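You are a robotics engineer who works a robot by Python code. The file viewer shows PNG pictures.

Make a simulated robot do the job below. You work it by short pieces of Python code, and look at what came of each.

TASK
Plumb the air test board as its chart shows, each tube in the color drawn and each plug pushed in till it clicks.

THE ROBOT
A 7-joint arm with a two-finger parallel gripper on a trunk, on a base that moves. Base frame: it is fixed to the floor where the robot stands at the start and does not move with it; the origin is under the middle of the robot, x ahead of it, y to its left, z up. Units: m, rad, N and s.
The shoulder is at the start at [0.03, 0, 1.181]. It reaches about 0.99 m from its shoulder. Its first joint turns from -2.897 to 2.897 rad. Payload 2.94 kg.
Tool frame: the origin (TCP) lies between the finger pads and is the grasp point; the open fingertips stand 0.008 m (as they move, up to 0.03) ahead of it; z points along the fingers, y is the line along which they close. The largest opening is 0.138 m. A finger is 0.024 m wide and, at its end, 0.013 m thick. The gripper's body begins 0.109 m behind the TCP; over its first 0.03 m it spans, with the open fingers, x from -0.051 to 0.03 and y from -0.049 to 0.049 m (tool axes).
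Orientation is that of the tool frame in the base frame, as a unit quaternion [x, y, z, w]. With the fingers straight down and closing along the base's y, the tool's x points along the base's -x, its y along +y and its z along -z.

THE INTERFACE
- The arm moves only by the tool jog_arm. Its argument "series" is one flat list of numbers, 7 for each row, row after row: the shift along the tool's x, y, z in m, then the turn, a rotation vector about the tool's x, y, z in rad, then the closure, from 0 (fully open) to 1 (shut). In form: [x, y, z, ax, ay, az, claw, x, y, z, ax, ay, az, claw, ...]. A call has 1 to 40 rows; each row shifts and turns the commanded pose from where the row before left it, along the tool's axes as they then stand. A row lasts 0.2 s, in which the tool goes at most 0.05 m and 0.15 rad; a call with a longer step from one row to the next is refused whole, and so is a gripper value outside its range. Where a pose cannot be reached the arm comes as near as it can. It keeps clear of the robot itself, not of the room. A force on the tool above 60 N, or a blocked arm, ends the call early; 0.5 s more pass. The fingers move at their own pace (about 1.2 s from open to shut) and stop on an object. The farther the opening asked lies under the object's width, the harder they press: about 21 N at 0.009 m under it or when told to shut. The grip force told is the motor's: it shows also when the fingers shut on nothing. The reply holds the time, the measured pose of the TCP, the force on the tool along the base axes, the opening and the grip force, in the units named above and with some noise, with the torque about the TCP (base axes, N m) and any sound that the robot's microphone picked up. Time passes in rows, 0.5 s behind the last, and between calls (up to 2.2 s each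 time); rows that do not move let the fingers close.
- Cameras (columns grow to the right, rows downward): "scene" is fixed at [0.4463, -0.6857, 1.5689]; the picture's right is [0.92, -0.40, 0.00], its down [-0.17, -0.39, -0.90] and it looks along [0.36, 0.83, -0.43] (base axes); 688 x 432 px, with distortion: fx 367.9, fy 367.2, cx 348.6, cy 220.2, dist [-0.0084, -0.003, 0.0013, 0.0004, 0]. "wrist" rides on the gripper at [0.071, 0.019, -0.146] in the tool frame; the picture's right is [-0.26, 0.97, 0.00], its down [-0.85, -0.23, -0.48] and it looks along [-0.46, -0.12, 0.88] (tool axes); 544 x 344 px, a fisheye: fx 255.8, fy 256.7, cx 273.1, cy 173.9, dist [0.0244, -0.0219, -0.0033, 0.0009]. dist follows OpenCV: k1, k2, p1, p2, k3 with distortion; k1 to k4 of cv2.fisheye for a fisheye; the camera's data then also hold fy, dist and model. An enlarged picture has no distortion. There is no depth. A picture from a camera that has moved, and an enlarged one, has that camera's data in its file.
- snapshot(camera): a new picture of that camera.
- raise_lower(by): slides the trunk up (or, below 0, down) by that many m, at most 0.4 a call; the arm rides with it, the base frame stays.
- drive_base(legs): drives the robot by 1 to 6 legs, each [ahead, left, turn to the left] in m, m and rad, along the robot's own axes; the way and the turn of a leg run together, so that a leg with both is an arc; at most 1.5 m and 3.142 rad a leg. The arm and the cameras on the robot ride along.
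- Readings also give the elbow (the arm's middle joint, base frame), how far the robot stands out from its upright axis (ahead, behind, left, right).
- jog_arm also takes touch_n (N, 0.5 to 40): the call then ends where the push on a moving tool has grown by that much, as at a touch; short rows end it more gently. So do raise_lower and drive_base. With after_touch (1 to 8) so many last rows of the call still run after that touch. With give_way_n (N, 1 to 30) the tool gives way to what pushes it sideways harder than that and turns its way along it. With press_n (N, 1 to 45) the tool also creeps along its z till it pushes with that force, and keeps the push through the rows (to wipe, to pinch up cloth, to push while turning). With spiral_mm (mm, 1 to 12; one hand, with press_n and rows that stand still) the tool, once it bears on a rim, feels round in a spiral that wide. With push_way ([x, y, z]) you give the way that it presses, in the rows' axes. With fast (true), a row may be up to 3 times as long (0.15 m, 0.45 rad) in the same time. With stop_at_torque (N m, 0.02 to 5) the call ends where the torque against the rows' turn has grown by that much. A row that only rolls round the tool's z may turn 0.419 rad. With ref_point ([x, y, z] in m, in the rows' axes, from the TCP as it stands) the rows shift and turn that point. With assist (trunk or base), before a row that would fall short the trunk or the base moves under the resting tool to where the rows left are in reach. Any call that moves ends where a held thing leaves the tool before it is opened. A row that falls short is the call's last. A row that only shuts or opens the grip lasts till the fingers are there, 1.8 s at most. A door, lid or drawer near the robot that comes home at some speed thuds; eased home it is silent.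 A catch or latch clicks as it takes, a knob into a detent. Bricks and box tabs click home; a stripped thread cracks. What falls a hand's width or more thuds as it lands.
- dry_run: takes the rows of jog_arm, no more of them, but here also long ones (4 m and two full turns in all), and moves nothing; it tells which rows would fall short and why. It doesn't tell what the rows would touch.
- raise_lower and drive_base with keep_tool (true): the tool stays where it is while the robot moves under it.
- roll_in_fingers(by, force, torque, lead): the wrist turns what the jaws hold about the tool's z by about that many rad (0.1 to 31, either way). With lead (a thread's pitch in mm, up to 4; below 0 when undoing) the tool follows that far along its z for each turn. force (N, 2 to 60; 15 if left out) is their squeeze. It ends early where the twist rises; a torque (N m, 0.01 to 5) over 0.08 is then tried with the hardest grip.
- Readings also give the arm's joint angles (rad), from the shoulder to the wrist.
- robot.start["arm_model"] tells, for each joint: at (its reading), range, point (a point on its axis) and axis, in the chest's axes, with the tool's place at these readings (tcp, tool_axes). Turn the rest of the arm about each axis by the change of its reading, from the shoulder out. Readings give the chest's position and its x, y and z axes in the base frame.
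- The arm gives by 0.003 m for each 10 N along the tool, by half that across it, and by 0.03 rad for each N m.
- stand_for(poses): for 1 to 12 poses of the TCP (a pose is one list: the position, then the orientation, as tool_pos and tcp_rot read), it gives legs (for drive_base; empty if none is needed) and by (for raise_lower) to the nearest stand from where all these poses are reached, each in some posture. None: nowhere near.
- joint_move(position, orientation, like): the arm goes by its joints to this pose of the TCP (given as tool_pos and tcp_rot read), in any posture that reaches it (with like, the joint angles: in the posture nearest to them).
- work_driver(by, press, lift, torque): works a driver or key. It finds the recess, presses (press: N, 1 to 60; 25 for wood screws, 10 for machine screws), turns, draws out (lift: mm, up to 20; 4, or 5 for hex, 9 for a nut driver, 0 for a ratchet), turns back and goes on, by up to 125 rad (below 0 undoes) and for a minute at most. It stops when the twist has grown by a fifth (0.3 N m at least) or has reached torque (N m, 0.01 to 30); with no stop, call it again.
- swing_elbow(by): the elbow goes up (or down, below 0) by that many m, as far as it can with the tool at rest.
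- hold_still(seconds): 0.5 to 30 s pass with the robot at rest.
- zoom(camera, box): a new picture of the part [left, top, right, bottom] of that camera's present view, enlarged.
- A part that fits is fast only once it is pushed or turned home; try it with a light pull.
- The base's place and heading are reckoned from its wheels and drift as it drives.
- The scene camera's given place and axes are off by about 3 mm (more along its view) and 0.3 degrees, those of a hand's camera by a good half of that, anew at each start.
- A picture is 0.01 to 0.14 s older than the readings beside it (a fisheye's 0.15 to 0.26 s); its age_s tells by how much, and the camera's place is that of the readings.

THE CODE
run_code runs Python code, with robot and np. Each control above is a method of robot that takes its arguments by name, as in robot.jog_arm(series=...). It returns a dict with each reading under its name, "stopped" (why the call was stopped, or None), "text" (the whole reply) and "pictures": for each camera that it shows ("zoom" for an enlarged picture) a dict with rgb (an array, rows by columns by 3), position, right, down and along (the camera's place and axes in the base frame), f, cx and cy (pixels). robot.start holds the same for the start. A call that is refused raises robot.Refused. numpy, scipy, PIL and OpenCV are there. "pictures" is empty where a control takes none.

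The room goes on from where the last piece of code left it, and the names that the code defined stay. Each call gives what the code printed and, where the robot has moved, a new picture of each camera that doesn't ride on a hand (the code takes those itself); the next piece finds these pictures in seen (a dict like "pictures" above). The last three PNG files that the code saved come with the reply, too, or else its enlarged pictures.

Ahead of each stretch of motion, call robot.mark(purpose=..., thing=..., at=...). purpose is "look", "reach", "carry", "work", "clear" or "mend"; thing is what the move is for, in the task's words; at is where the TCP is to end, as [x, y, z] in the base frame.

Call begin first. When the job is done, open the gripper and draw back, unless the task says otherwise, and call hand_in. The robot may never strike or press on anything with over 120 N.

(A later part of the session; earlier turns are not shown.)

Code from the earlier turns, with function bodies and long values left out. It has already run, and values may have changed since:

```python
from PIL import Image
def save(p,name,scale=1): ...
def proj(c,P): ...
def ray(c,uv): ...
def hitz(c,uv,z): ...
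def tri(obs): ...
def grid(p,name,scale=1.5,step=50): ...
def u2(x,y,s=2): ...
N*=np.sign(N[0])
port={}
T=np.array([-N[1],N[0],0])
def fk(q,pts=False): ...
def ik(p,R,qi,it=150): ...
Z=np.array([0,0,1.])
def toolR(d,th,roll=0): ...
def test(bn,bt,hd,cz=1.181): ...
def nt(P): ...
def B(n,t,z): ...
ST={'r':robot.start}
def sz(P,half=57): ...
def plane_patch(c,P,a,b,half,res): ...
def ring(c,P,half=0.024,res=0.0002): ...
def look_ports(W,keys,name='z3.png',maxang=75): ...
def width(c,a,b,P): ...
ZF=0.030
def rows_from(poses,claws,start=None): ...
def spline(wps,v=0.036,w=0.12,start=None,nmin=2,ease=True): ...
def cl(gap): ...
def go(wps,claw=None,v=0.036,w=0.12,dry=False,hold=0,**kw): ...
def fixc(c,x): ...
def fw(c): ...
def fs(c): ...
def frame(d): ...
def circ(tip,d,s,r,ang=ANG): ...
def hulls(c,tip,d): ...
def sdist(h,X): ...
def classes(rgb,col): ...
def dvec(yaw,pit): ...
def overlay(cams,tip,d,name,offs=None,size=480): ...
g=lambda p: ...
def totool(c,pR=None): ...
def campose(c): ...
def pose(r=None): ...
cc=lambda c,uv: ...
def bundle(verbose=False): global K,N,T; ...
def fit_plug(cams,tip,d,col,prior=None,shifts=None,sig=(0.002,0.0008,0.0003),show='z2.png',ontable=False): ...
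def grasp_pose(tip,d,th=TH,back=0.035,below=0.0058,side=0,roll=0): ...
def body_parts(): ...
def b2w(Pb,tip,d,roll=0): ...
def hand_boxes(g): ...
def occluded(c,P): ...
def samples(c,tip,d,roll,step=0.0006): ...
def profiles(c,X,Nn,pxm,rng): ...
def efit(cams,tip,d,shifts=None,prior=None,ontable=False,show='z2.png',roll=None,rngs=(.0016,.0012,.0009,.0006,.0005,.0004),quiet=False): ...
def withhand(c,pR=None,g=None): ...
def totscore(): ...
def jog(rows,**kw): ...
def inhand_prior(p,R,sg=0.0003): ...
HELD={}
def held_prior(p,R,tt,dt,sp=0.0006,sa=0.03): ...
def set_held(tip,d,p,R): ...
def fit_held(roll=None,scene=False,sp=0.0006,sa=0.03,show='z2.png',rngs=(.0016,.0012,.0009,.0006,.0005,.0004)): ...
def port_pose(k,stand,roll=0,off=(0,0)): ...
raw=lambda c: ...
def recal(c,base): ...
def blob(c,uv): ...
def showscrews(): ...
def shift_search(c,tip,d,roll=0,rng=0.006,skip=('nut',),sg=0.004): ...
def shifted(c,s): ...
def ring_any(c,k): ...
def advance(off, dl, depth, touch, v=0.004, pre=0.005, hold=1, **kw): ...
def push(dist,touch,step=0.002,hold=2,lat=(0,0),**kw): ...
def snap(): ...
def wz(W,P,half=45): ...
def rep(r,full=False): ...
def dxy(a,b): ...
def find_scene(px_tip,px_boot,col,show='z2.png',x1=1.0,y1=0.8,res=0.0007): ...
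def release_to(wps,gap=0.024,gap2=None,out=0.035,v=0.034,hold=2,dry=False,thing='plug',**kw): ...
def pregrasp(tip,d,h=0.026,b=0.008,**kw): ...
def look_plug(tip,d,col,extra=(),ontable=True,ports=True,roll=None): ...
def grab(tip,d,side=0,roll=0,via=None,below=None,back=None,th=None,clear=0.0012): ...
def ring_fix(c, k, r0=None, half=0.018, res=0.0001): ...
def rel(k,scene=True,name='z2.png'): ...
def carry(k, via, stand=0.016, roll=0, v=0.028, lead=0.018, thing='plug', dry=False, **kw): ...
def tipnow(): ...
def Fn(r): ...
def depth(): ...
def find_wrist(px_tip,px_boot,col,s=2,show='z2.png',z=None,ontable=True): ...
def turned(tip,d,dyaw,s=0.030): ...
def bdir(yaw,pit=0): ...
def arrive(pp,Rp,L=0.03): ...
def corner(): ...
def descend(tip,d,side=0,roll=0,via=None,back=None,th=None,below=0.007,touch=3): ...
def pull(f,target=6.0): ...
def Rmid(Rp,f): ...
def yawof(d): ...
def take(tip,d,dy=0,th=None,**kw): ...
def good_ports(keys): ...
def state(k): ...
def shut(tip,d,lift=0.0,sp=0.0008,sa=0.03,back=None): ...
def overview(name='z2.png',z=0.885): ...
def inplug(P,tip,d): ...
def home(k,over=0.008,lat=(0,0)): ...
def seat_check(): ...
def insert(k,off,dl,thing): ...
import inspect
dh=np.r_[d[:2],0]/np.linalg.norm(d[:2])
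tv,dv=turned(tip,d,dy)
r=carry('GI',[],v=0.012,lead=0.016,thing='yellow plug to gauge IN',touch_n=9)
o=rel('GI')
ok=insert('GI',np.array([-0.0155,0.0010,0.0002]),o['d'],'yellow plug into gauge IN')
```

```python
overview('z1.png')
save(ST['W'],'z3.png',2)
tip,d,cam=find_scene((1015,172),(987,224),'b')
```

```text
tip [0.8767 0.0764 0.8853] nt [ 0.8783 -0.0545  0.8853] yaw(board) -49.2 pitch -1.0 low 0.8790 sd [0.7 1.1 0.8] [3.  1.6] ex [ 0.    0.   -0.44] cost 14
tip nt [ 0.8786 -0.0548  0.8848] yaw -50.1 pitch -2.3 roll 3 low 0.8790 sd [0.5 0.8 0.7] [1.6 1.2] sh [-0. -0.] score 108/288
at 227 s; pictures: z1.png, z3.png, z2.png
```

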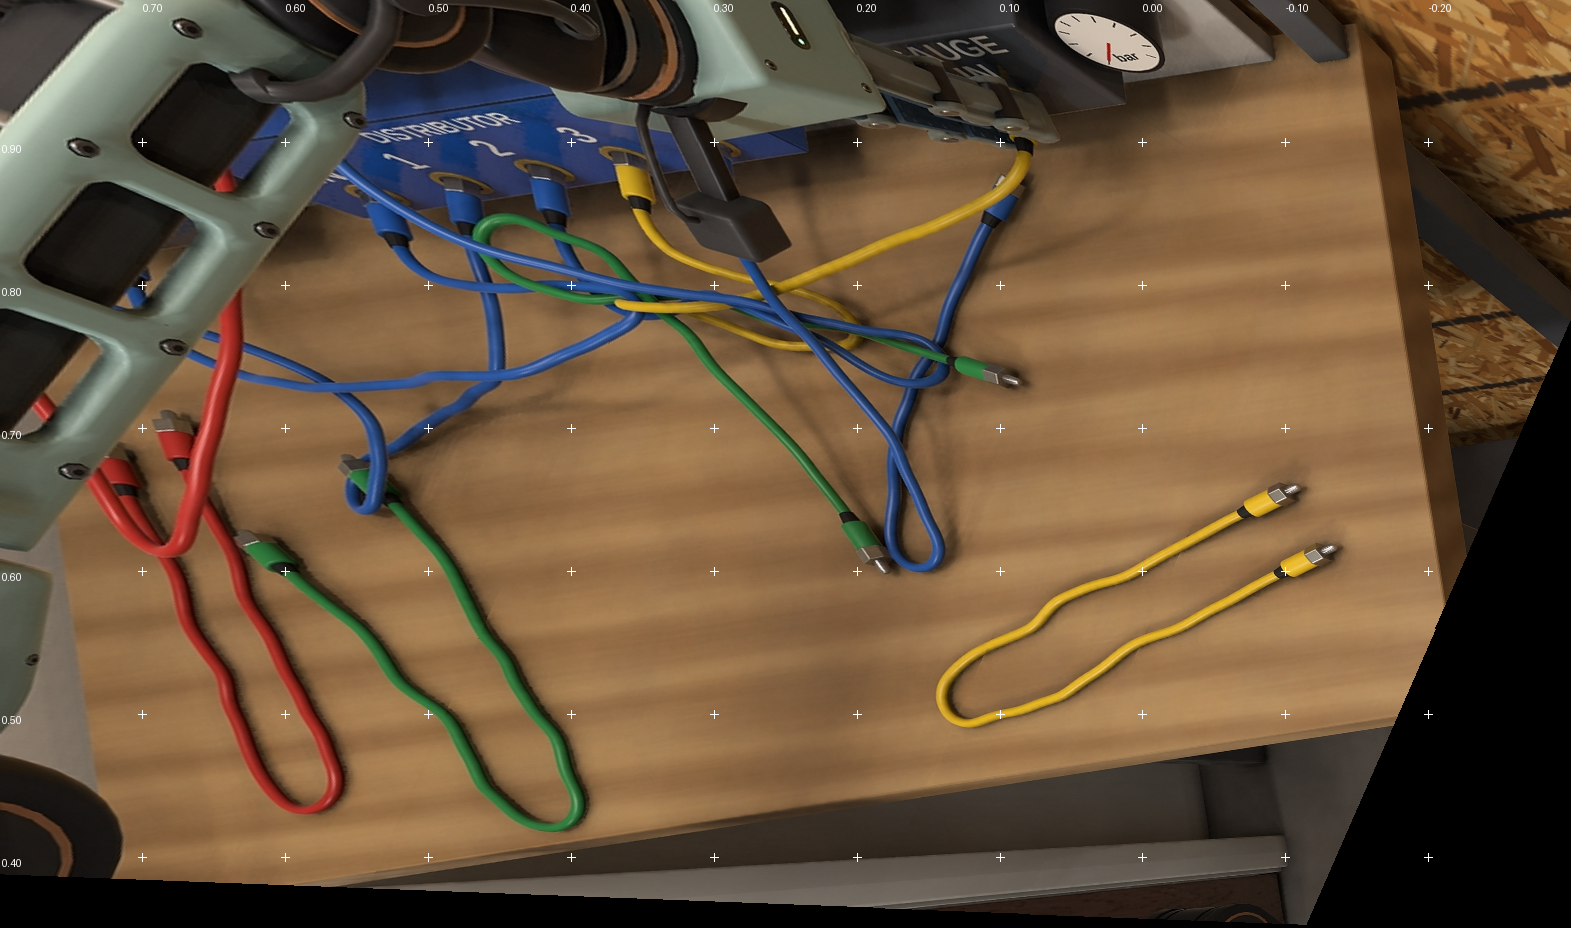

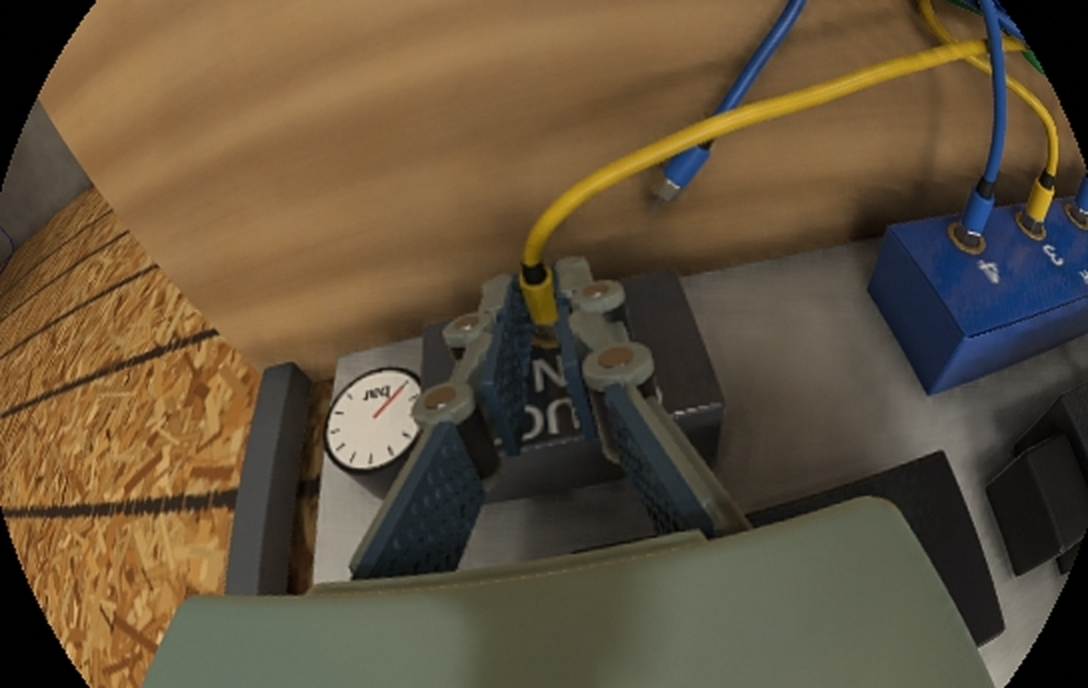

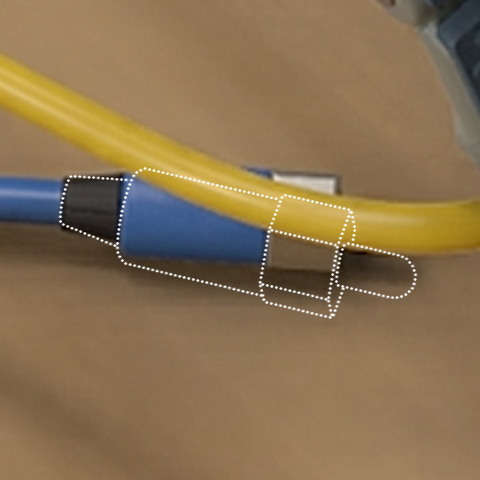

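```python
tip,d,camw=find_wrist((660,203),(708,145),'b')
# strand triangulation: wrist rays against the scene's ortho trace
def strand(wpx,opx,z0=0.885,s=2):
    c=fw(ST['W']); C=np.array([0.4463,-0.6857,1.5689]); O=np.array([[1.0-p[1]*0.0007,0.8-p[0]*0.0007] for p in opx]); 
    u=np.linspace(0,len(O)-1,400); Oi=np.c_[np.interp(u,range(len(O)),O[:,0]),np.interp(u,range(len(O)),O[:,1])]
    out=[]
    for q in wpx:
        best=None
        for z in np.arange(0.88,1.06,0.001):
            P=hitz(c,u2(*q,s),z); G=C+(P-C)*(C[2]-z0)/(C[2]-P[2]); e=np.linalg.norm(Oi-G[:2],axis=1).min()
            if best is None or e<best[0]: best=(e,P)
        out.append(nt(best[1])); print(q,nt(best[1]).round(3),round(best[0]*1000,1))
    return np.array(out)
Y=strand([(535,240),(570,200),(620,168),(690,137),(760,111),(850,82),(930,57),(990,47)],[(1025,150),(1018,180),(990,202),(940,224),(880,248),(820,272),(770,288),(700,303),(620,303)])
```

```text
tip [0.881  0.0814 0.8854] nt [ 0.8833 -0.0502  0.8854] yaw(board) -46.0 pitch -0.0 low 0.8789 sd [1.1 0.6 1.5] [2.9 3.9] ex [-0.   -0.   -0.78] cost 23
tip nt [ 0.8846 -0.0477  0.8853] yaw -38.8 pitch 0.2 roll 24 low 0.8790 sd [0.4 0.2 0.5] [0.7 0.9] sh [ 0. -0.] score 193/282
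(535, 240) [ 0.847 -0.097  0.934] 0.4
(570, 200) [ 0.836 -0.083  0.932] 0.1
(620, 168) [ 0.828 -0.066  0.931] 0.1
(690, 137) [ 0.822 -0.043  0.931] 0.2
(760, 111) [ 0.817 -0.02   0.931] 0.1
(850, 82) [0.81  0.014 0.93 ] 0.3
(930, 57) [0.8   0.046 0.932] 0.2
(990, 47) [0.793 0.075 0.935] 0.2
at 227 s; pictures: z2.png
```

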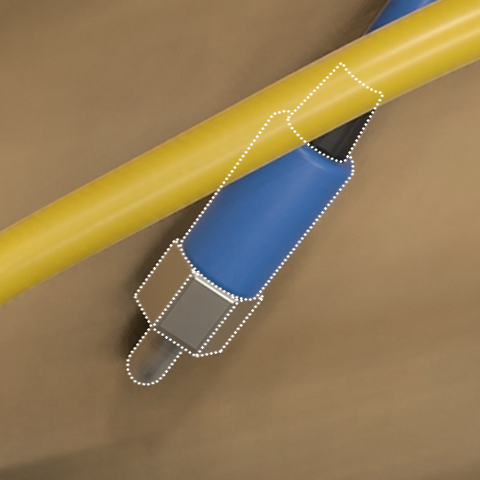

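```python
th=np.radians(24); dy=13
tv,dv=turned(tip,d,dy); pp,Rp,pg=pregrasp(tv,dv,th=th,b=0.006,h=0.024)
print(nt(pp),nt(pg),nt(pose()[0]))
robot.mark(purpose='reach',thing='loose plug of the blue tube from distributor 4',at=[float(a) for a in pg])
r=release_to([(B(0.838,-0.06,1.003),Rmid(Rp,0.55)),(pp-Rp[:,2]*0.02+Z*0.02,Rp),(pp,Rp)],gap2=0.028,v=0.025)
if r is not None: tip,d=look_plug(tip,d,'b',[camw])
```

```text
[ 0.8497 -0.0233  0.9357] [ 0.8551 -0.0259  0.9117] [ 0.8658 -0.1012  0.9572]
t 231.2 nt [ 0.8454 -0.0254  0.9347] dr [ 0.4  1.2 -1.8] F [0.3 0.2 0.4] gap 0.0279 gf 0.0 q [ 0.22  0.78  0.05  1.27 -0.13  0.67  0.18] elb [0.44 0.13 1.32]
tip [0.8838 0.0859 0.8854] nt [ 0.8868 -0.0461  0.8854] yaw(board) -37.6 pitch 0.4 low 0.8786 sd [0.6 0.4 0.6] [1.  1.8] ex [ 0.01 -0.01 -0.2  -0.98 -0.65 -0.81] cost 37
tip nt [ 0.8856 -0.0461  0.8853] yaw -38.8 pitch 0.3 roll 25 low 0.8789 sd [0.4 0.2 0.4] [0.3 0.4] sh [-0.  -0.  -0.3  0.8] score 372/523
at 231 s; pictures: scene, z1.png, z2.png
```

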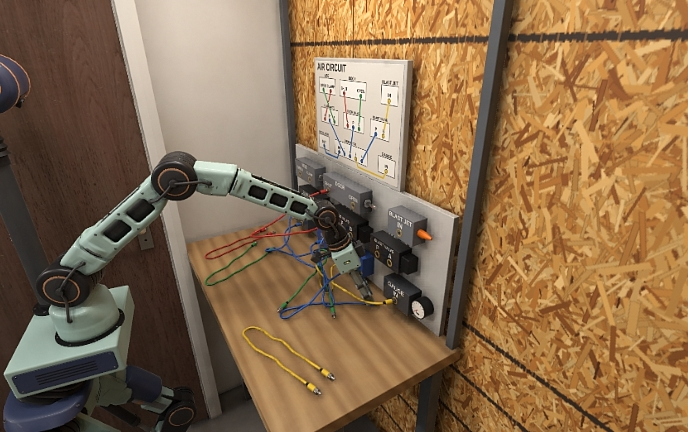

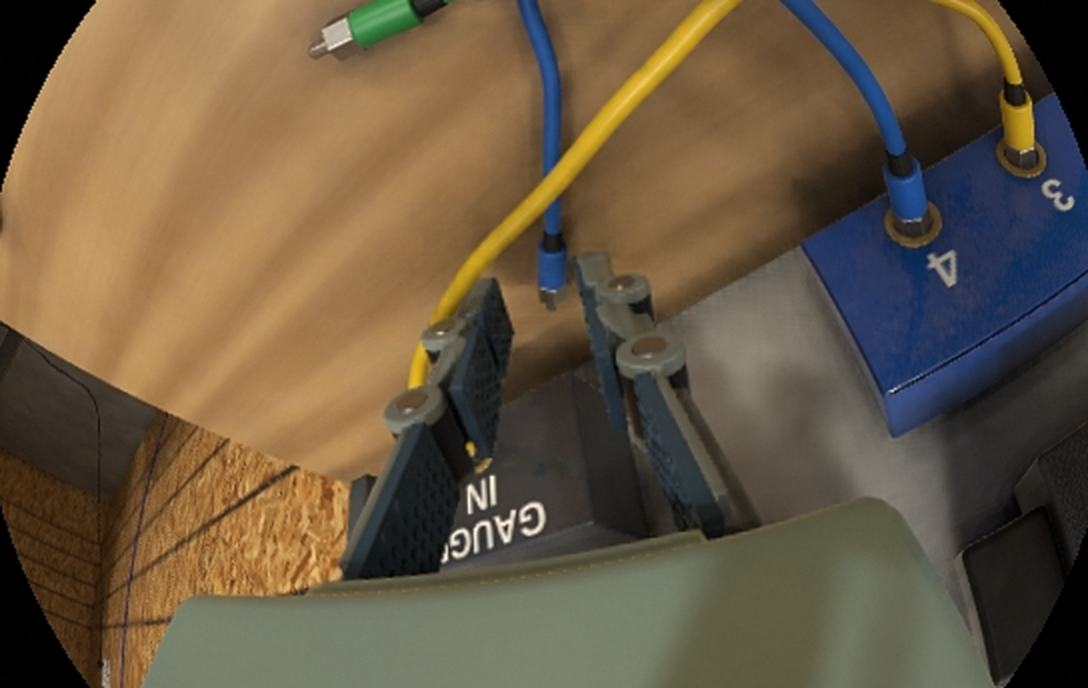

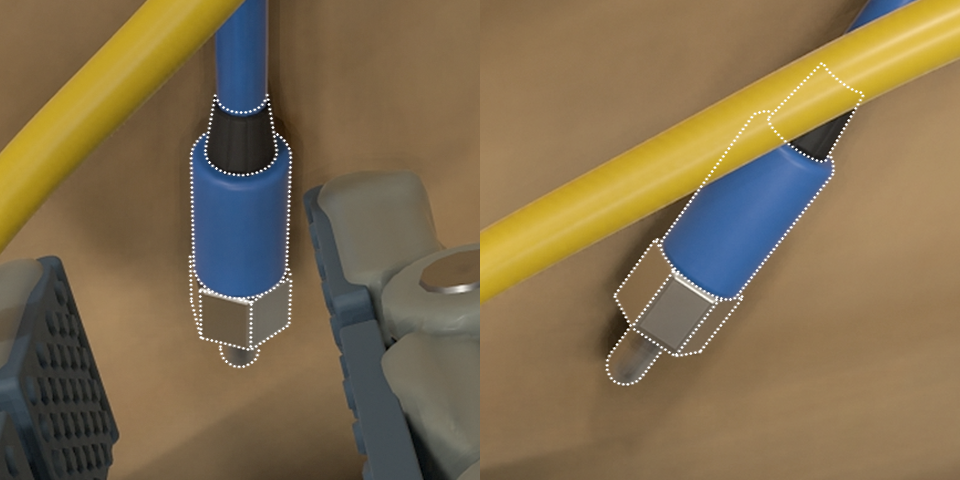

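```python
if take(tip,d,dy,th):
    t_=tipnow(); print(nt(t_))
    r=carry('BP',[(t_+Z*0.014-N*0.012+T*0.005,0.1),(B(0.866,-0.018,0.96),0.7)],v=0.02,lead=0.012,thing='blue plug to blast valve P')
    overview('z4.png')
    o=rel('BP')
    Image.open('z4.png').save('z1.png')
```

```text
t 233.2 nt [ 0.8558 -0.0234  0.9118] dr [0.7 0.7 0.2] F [-0.2  1.3  0.2] gap 0.0286 gf 0.1 q [ 0.21  0.83  0.04  1.24 -0.13  0.65  0.2 ] elb [0.45 0.13 1.3 ]
corner z 0.8795 err [ 0.3 -0.7  2. ]
axial err 0.6
t 233.9 nt [ 0.8553 -0.0236  0.9108] dr [ 0.2  0.1 -0.6] F [-0.2 -0.5  0.9] gap 0.0126 gf 20.6 q [ 0.21  0.83  0.04  1.24 -0.13  0.65  0.2 ] elb [0.45 0.13 1.3 ]
held tip [-23.9  -0.4  38.8] ang 24.1 side 0.1
tip nt [ 0.8891 -0.04    0.8844] yaw -25.9 pitch -0.4 roll 19 low 0.8783 sd [0.8 0.5 0.8] [0.8 0.9] sh [-0. -0.] score 82/97
held tip [-23.3  -0.1  39.5] ang 24.8 side 0.0
back 36.0 below 6.2
[ 0.8891 -0.04    0.8844]
t 236.2 nt [ 0.8278 -0.0123  1.0459] dr [ 0.1 -0.1 -0.3] F [-0.3  0.7 -0.5] gap 0.0 gf 15.0 q [ 0.43  0.65  0.29  1.2  -0.05  0.9  -0.31] elb [0.39 0.1  1.35]
   > heard: thud
   > stopped in row 10: the held thing left the tool; the commanded pose is now the measured one
scene lock [8.8 6. ] 0.32
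tip nt [ 0.8654 -0.0142  1.0197] yaw -2.9 pitch -0.2 roll 19 low 1.0135 sd [0.8 0.5 0.8] [1.7 2.3] sh [0. 0.] score 0/32
held tip [-23.3  -0.1  39.5] ang 24.8 side 0.0
map: tip-port [-25.5  -2.2 -18.8]
at 236 s; pictures: scene, z4.png, z2.png, z1.png
```

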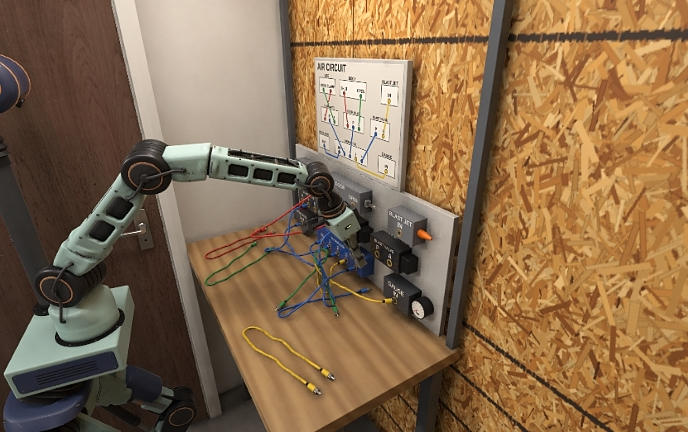

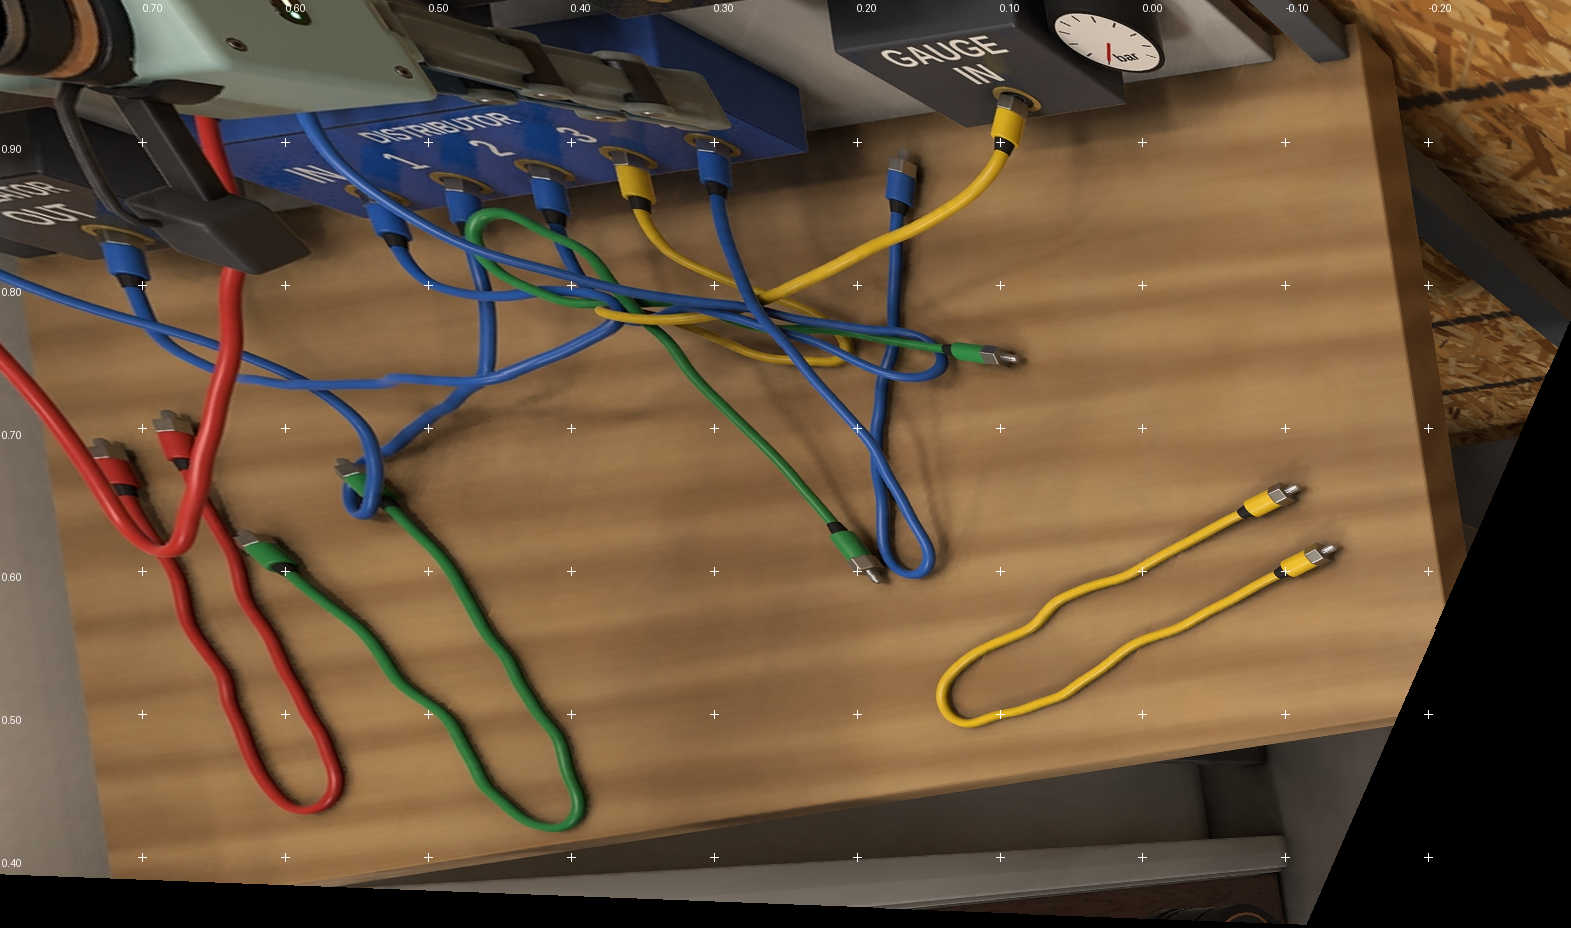

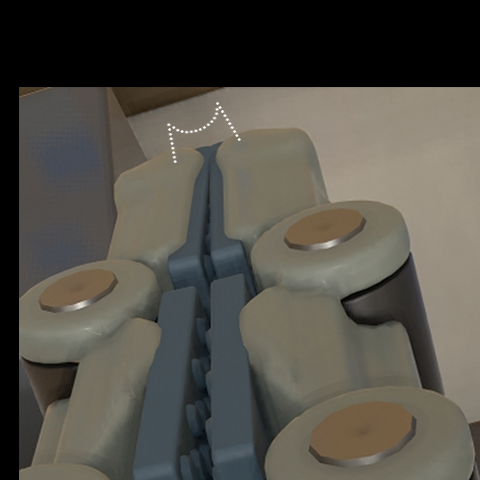

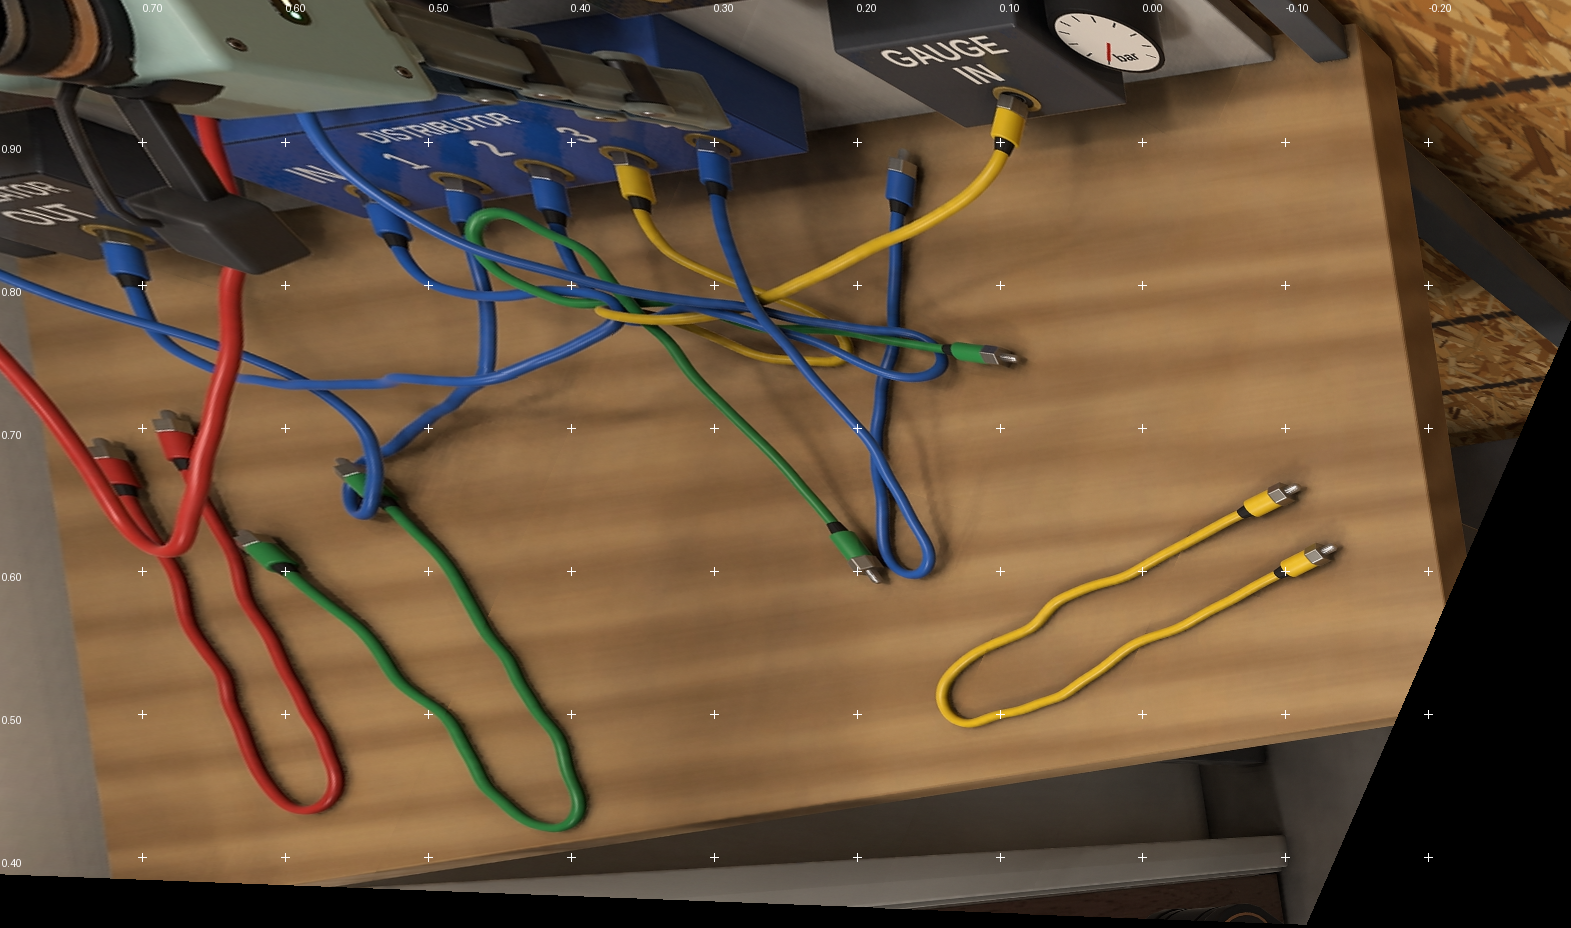

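```python
W=robot.snapshot(camera='wrist')['pictures']['wrist']; ST['W']=W; save(W,'z1.png',2)
save(sz(B(0.77,0.10,0.91),62),'z2.png',1.8)
save(sz(B(0.78,0.18,0.93),28),'z3.png',1.6)
```

```text
at 236 s; pictures: z1.png, z2.png, z3.png
```

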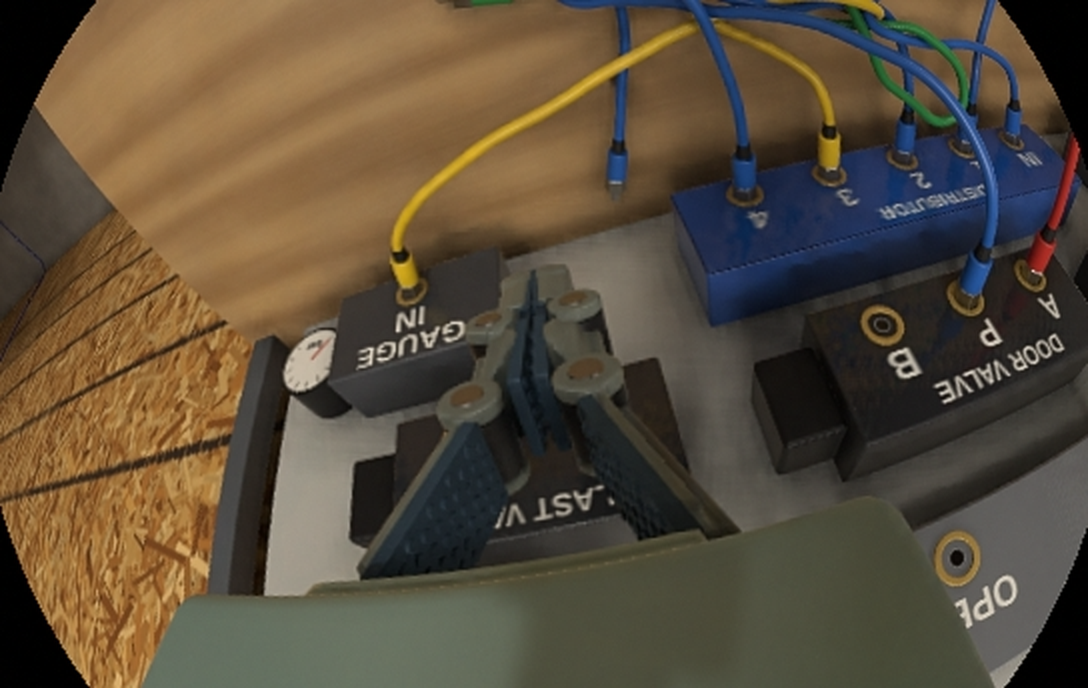

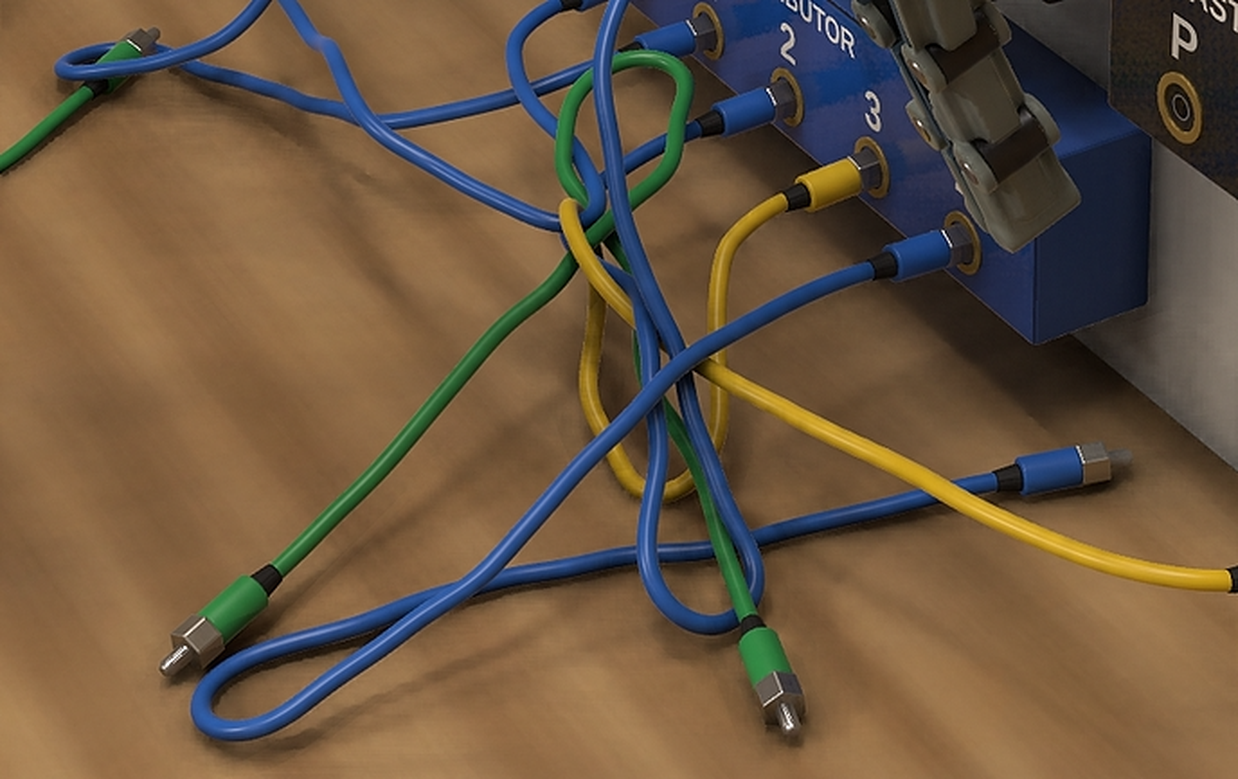

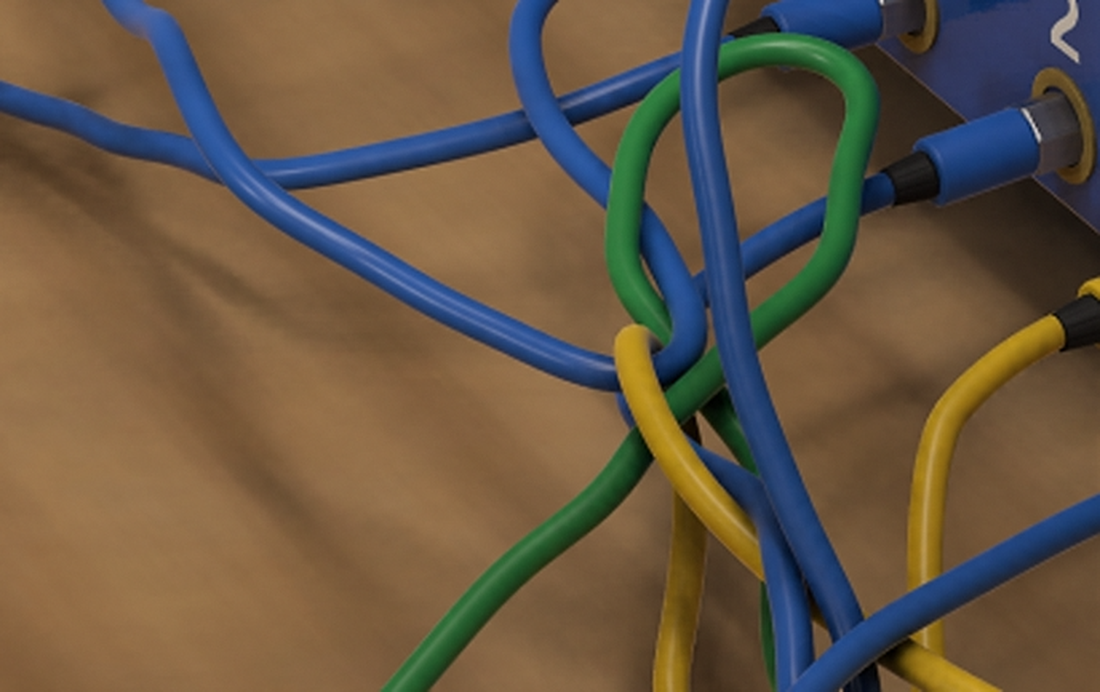

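```python
wzp=robot.zoom(camera='wrist',box=[395,0,525,100])['pictures']['zoom']; save(wzp,'z1.png',2)
szp=sz(B(0.80,0.2,0.98),50); save(szp,'z2.png',2)
print(wzp['rgb'].shape,szp['rgb'].shape)
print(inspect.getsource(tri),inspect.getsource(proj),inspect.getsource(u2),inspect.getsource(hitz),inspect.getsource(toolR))
```

```text
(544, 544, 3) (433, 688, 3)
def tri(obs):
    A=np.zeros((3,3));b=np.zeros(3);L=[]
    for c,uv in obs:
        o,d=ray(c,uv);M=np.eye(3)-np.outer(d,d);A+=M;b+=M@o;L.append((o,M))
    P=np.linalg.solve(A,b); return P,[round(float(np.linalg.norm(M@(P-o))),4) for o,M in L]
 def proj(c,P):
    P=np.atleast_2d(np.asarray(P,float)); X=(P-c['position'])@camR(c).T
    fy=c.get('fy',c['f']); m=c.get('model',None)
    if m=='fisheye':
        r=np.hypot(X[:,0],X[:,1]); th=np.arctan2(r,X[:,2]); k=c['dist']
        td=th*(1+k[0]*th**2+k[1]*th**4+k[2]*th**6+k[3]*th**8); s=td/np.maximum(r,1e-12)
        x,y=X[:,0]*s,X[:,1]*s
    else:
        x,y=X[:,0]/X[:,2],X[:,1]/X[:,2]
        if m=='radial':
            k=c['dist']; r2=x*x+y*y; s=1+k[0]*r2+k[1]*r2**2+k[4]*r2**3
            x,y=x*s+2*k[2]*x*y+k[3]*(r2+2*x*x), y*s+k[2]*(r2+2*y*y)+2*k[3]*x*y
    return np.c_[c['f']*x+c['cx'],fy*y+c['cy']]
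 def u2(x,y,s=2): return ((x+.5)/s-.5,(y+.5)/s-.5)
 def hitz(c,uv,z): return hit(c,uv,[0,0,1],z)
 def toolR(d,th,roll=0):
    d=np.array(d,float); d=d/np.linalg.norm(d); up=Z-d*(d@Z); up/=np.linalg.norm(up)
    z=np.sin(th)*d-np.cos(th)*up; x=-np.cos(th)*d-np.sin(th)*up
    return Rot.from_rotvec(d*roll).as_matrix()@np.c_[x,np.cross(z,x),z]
at 236 s; pictures: z1.png, z2.png
```

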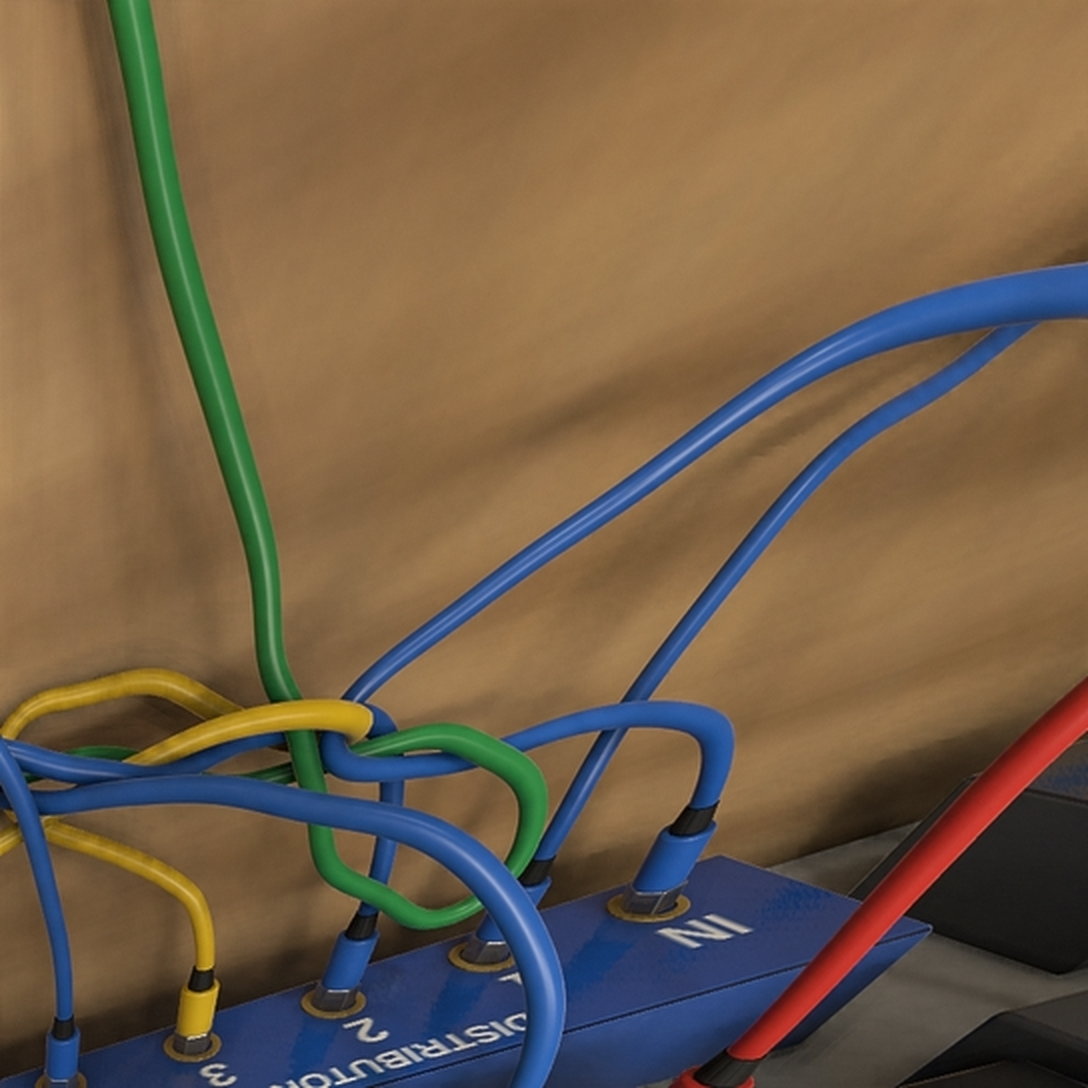

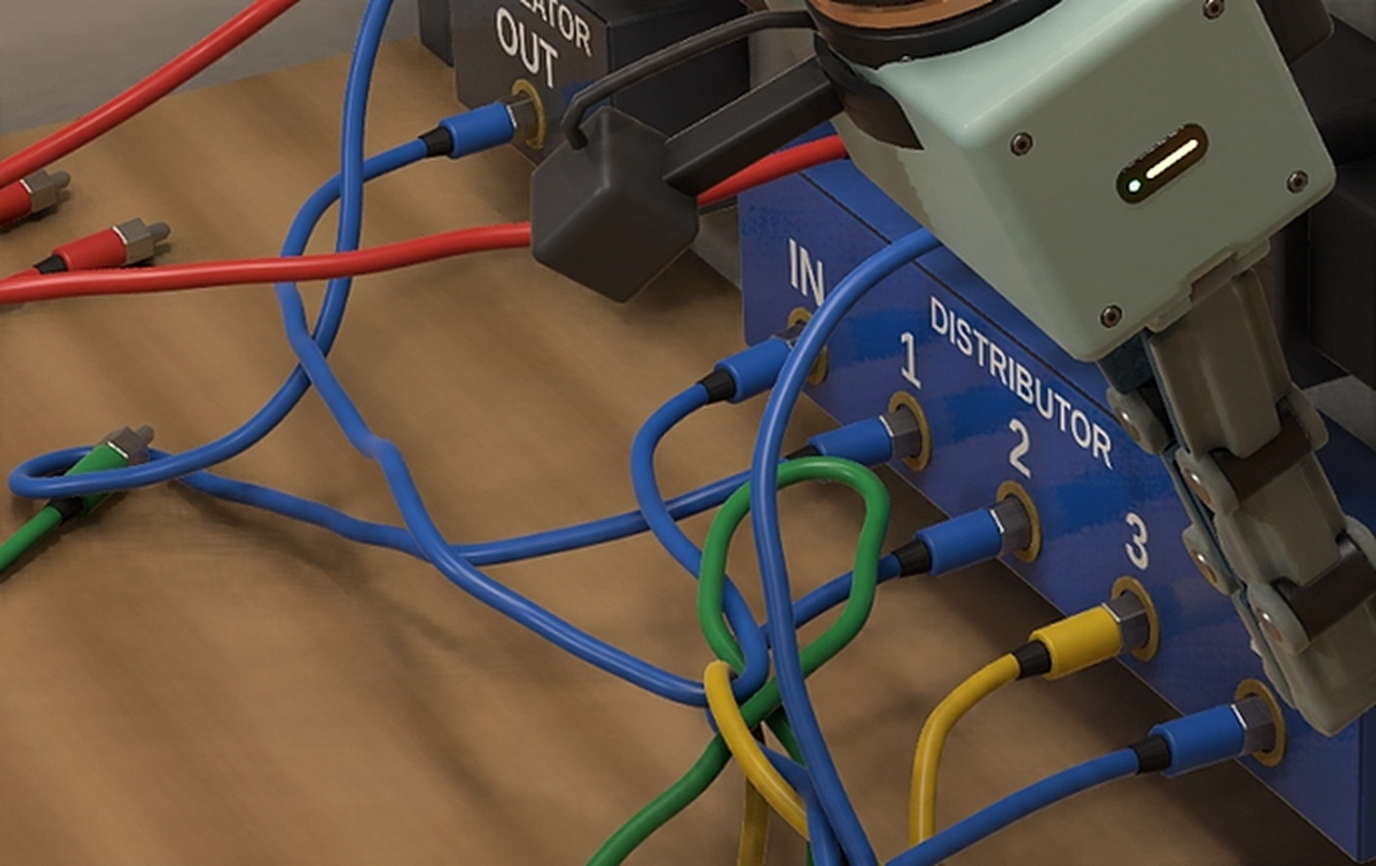

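```python
def curve3(c1,p1,c2,p2,s1=2,s2=2,mono=True):
    p2=np.array([u2(*q,s2) for q in p2]); u=np.linspace(0,len(p2)-1,300); Q=np.c_[np.interp(u,range(len(p2)),p2[:,0]),np.interp(u,range(len(p2)),p2[:,1])]
    R2=[ray(c2,q) for q in Q]; E=[];PP=[]
    for q in p1:
        o,d=ray(c1,u2(*q,s1)); e=[];pp=[]
        for o2,d2 in R2:
            nn=np.cross(d,d2); e.append(abs((o2-o)@nn)/np.linalg.norm(nn)); pp.append(o+d*(np.cross(o2-o,d2)@nn)/(nn@nn))
        E.append(e);PP.append(pp)
    E=np.array(E); Cst=E.copy(); bk=np.zeros(E.shape,int)
    for i in range(1,len(p1)):
        M=Cst[i-1][None,:]+np.where(np.arange(300)[None,:]<np.arange(300)[:,None],0,1e3)+0.05*np.linalg.norm(np.array(PP[i])[:,None]-np.array(PP[i-1])[None],axis=2)
        bk[i]=M.argmin(1); Cst[i]=E[i]+M.min(1)
    j=Cst[-1].argmin(); idx=[j]
    for i in range(len(p1)-1,0,-1): j=bk[i,j]; idx.append(j)
    idx=idx[::-1]; out=np.array([nt(PP[i][j]) for i,j in enumerate(idx)])
    for i,j in enumerate(idx): print(p1[i],out[i].round(3),round(E[i,j]*1000,1))
    return out
cw,cs_=fw(wzp),fs(szp)
print('green'); G=curve3(cw,[(262,600),(280,680),(308,765),(322,850),(340,878),(380,898),(425,918),(475,903),(520,860),(535,800),(505,760),(450,737),(400,742),(360,750)],cs_,[(590,866),(640,820),(700,775),(730,738),(790,680),(850,622),(875,550),(875,500),(845,470),(800,468),(745,500),(715,550),(712,610),(735,662)])
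print('DP'); DPc=curve3(cw,[(540,1050),(545,990),(520,915),(470,855),(400,825),(300,805),(200,788)],cs_,[(935,240),(870,272),(810,335),(775,420),(763,510),(775,600),(795,700),(830,790),(870,866)])
print('A'); Ac=curve3(cw,[(705,800),(720,745),(690,715),(630,713),(540,735),(450,763),(370,768),(335,748),(380,675),(500,585),(650,480),(800,375)],cs_,[(700,397),(660,425),(642,465),(660,525),(700,570),(745,620),(755,665),(735,690),(690,690),(600,650),(470,580),(420,530),(385,455)])
print('hook',nt(tri([(cw,u2(365,720)),(cs_,u2(718,672))])[0]))
```

```text
green
(262, 600) [0.757 0.148 0.929] 0.3
(280, 680) [0.777 0.159 0.928] 0.0
(308, 765) [0.8   0.173 0.931] 0.2
(322, 850) [0.824 0.181 0.938] 0.1
(340, 878) [0.833 0.187 0.942] 0.0
(380, 898) [0.85  0.21  0.937] 0.3
(425, 918) [0.859 0.224 0.943] 0.8
(475, 903) [0.859 0.24  0.943] 0.4
(520, 860) [0.85  0.251 0.941] 0.2
(535, 800) [0.833 0.25  0.936] 0.1
(505, 760) [0.819 0.235 0.932] 0.0
(450, 737) [0.805 0.212 0.934] 0.8
(400, 742) [0.799 0.193 0.939] 0.1
(360, 750) [0.798 0.182 0.938] 1.1
DP
(540, 1050) [0.85  0.194 1.025] 0.0
(545, 990) [0.83  0.185 1.023] 0.1
(520, 915) [0.813 0.177 1.014] 0.0
(470, 855) [0.804 0.172 0.998] 0.0
(400, 825) [0.791 0.152 0.996] 0.1
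(300, 805) [0.782 0.131 0.99 ] 0.0
(200, 788) [0.781 0.12  0.966] 0.0
A
(705, 800) [0.865 0.333 0.92 ] 0.0
(720, 745) [0.85  0.332 0.913] 0.8
(690, 715) [0.826 0.291 0.931] 1.0
(630, 713) [0.812 0.255 0.943] 0.1
(540, 735) [0.816 0.245 0.93 ] 0.2
(450, 763) [0.817 0.223 0.927] 0.0
(370, 768) [0.806 0.19  0.934] 0.4
(335, 748) [0.795 0.174 0.938] 0.1
(380, 675) [0.781 0.18  0.938] 0.3
(500, 585) [0.771 0.203 0.94 ] 0.0
(650, 480) [0.761 0.225 0.943] 0.5
(800, 375) [0.752 0.239 0.951] 0.3
hook [0.7911 0.1804 0.9381]
at 236 s; pictures: none, as the robot has not moved
```

```python
Pg=B(0.827,0.183,0.938); Rg=toolR(bdir(5),np.radians(12),np.radians(30))
pg=Pg-Rg@[0,0,ZF-0.009]; pp=pg-Rg[:,2]*0.036
wps=[(B(0.822,0.06,1.05),Rmid(Rg,0.6)),(pp-Rg[:,2]*0.04+N*0.008,Rg),(pp,Rg)]
print(nt(pg),nt(pp))
go(wps+[(pg,Rg)],claw=cl(0.020),dry=True)
robot.mark(purpose='mend',thing='green tube caught in the crossing',at=[float(a) for a in pg])
r=go(wps,claw=cl(0.020),v=0.026,hold=2)
save(ST['W'],'z1.png',2); wz2=wz(ST['W'],Pg,60); save(wz2,'z2.png',2); print(wz2['rgb'].shape)
sz2=sz(Pg,35); save(sz2,'z3.png',2)
```

```text
[0.8235 0.1724 0.9558] [0.8176 0.1542 0.9863]
10 every row is in reach
t 238.6 nt [0.8181 0.1534 0.9846] dr [ 0.7  0.5 -0.6] F [ 1.  -0.5  0. ] gap 0.02 gf 0.0 q [ 0.42  0.88  0.47  1.06  0.21  1.23 -0.36] elb [0.44 0.08 1.29]
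(544, 544, 3)
at 239 s; pictures: scene, z1.png, z2.png, z3.png
```

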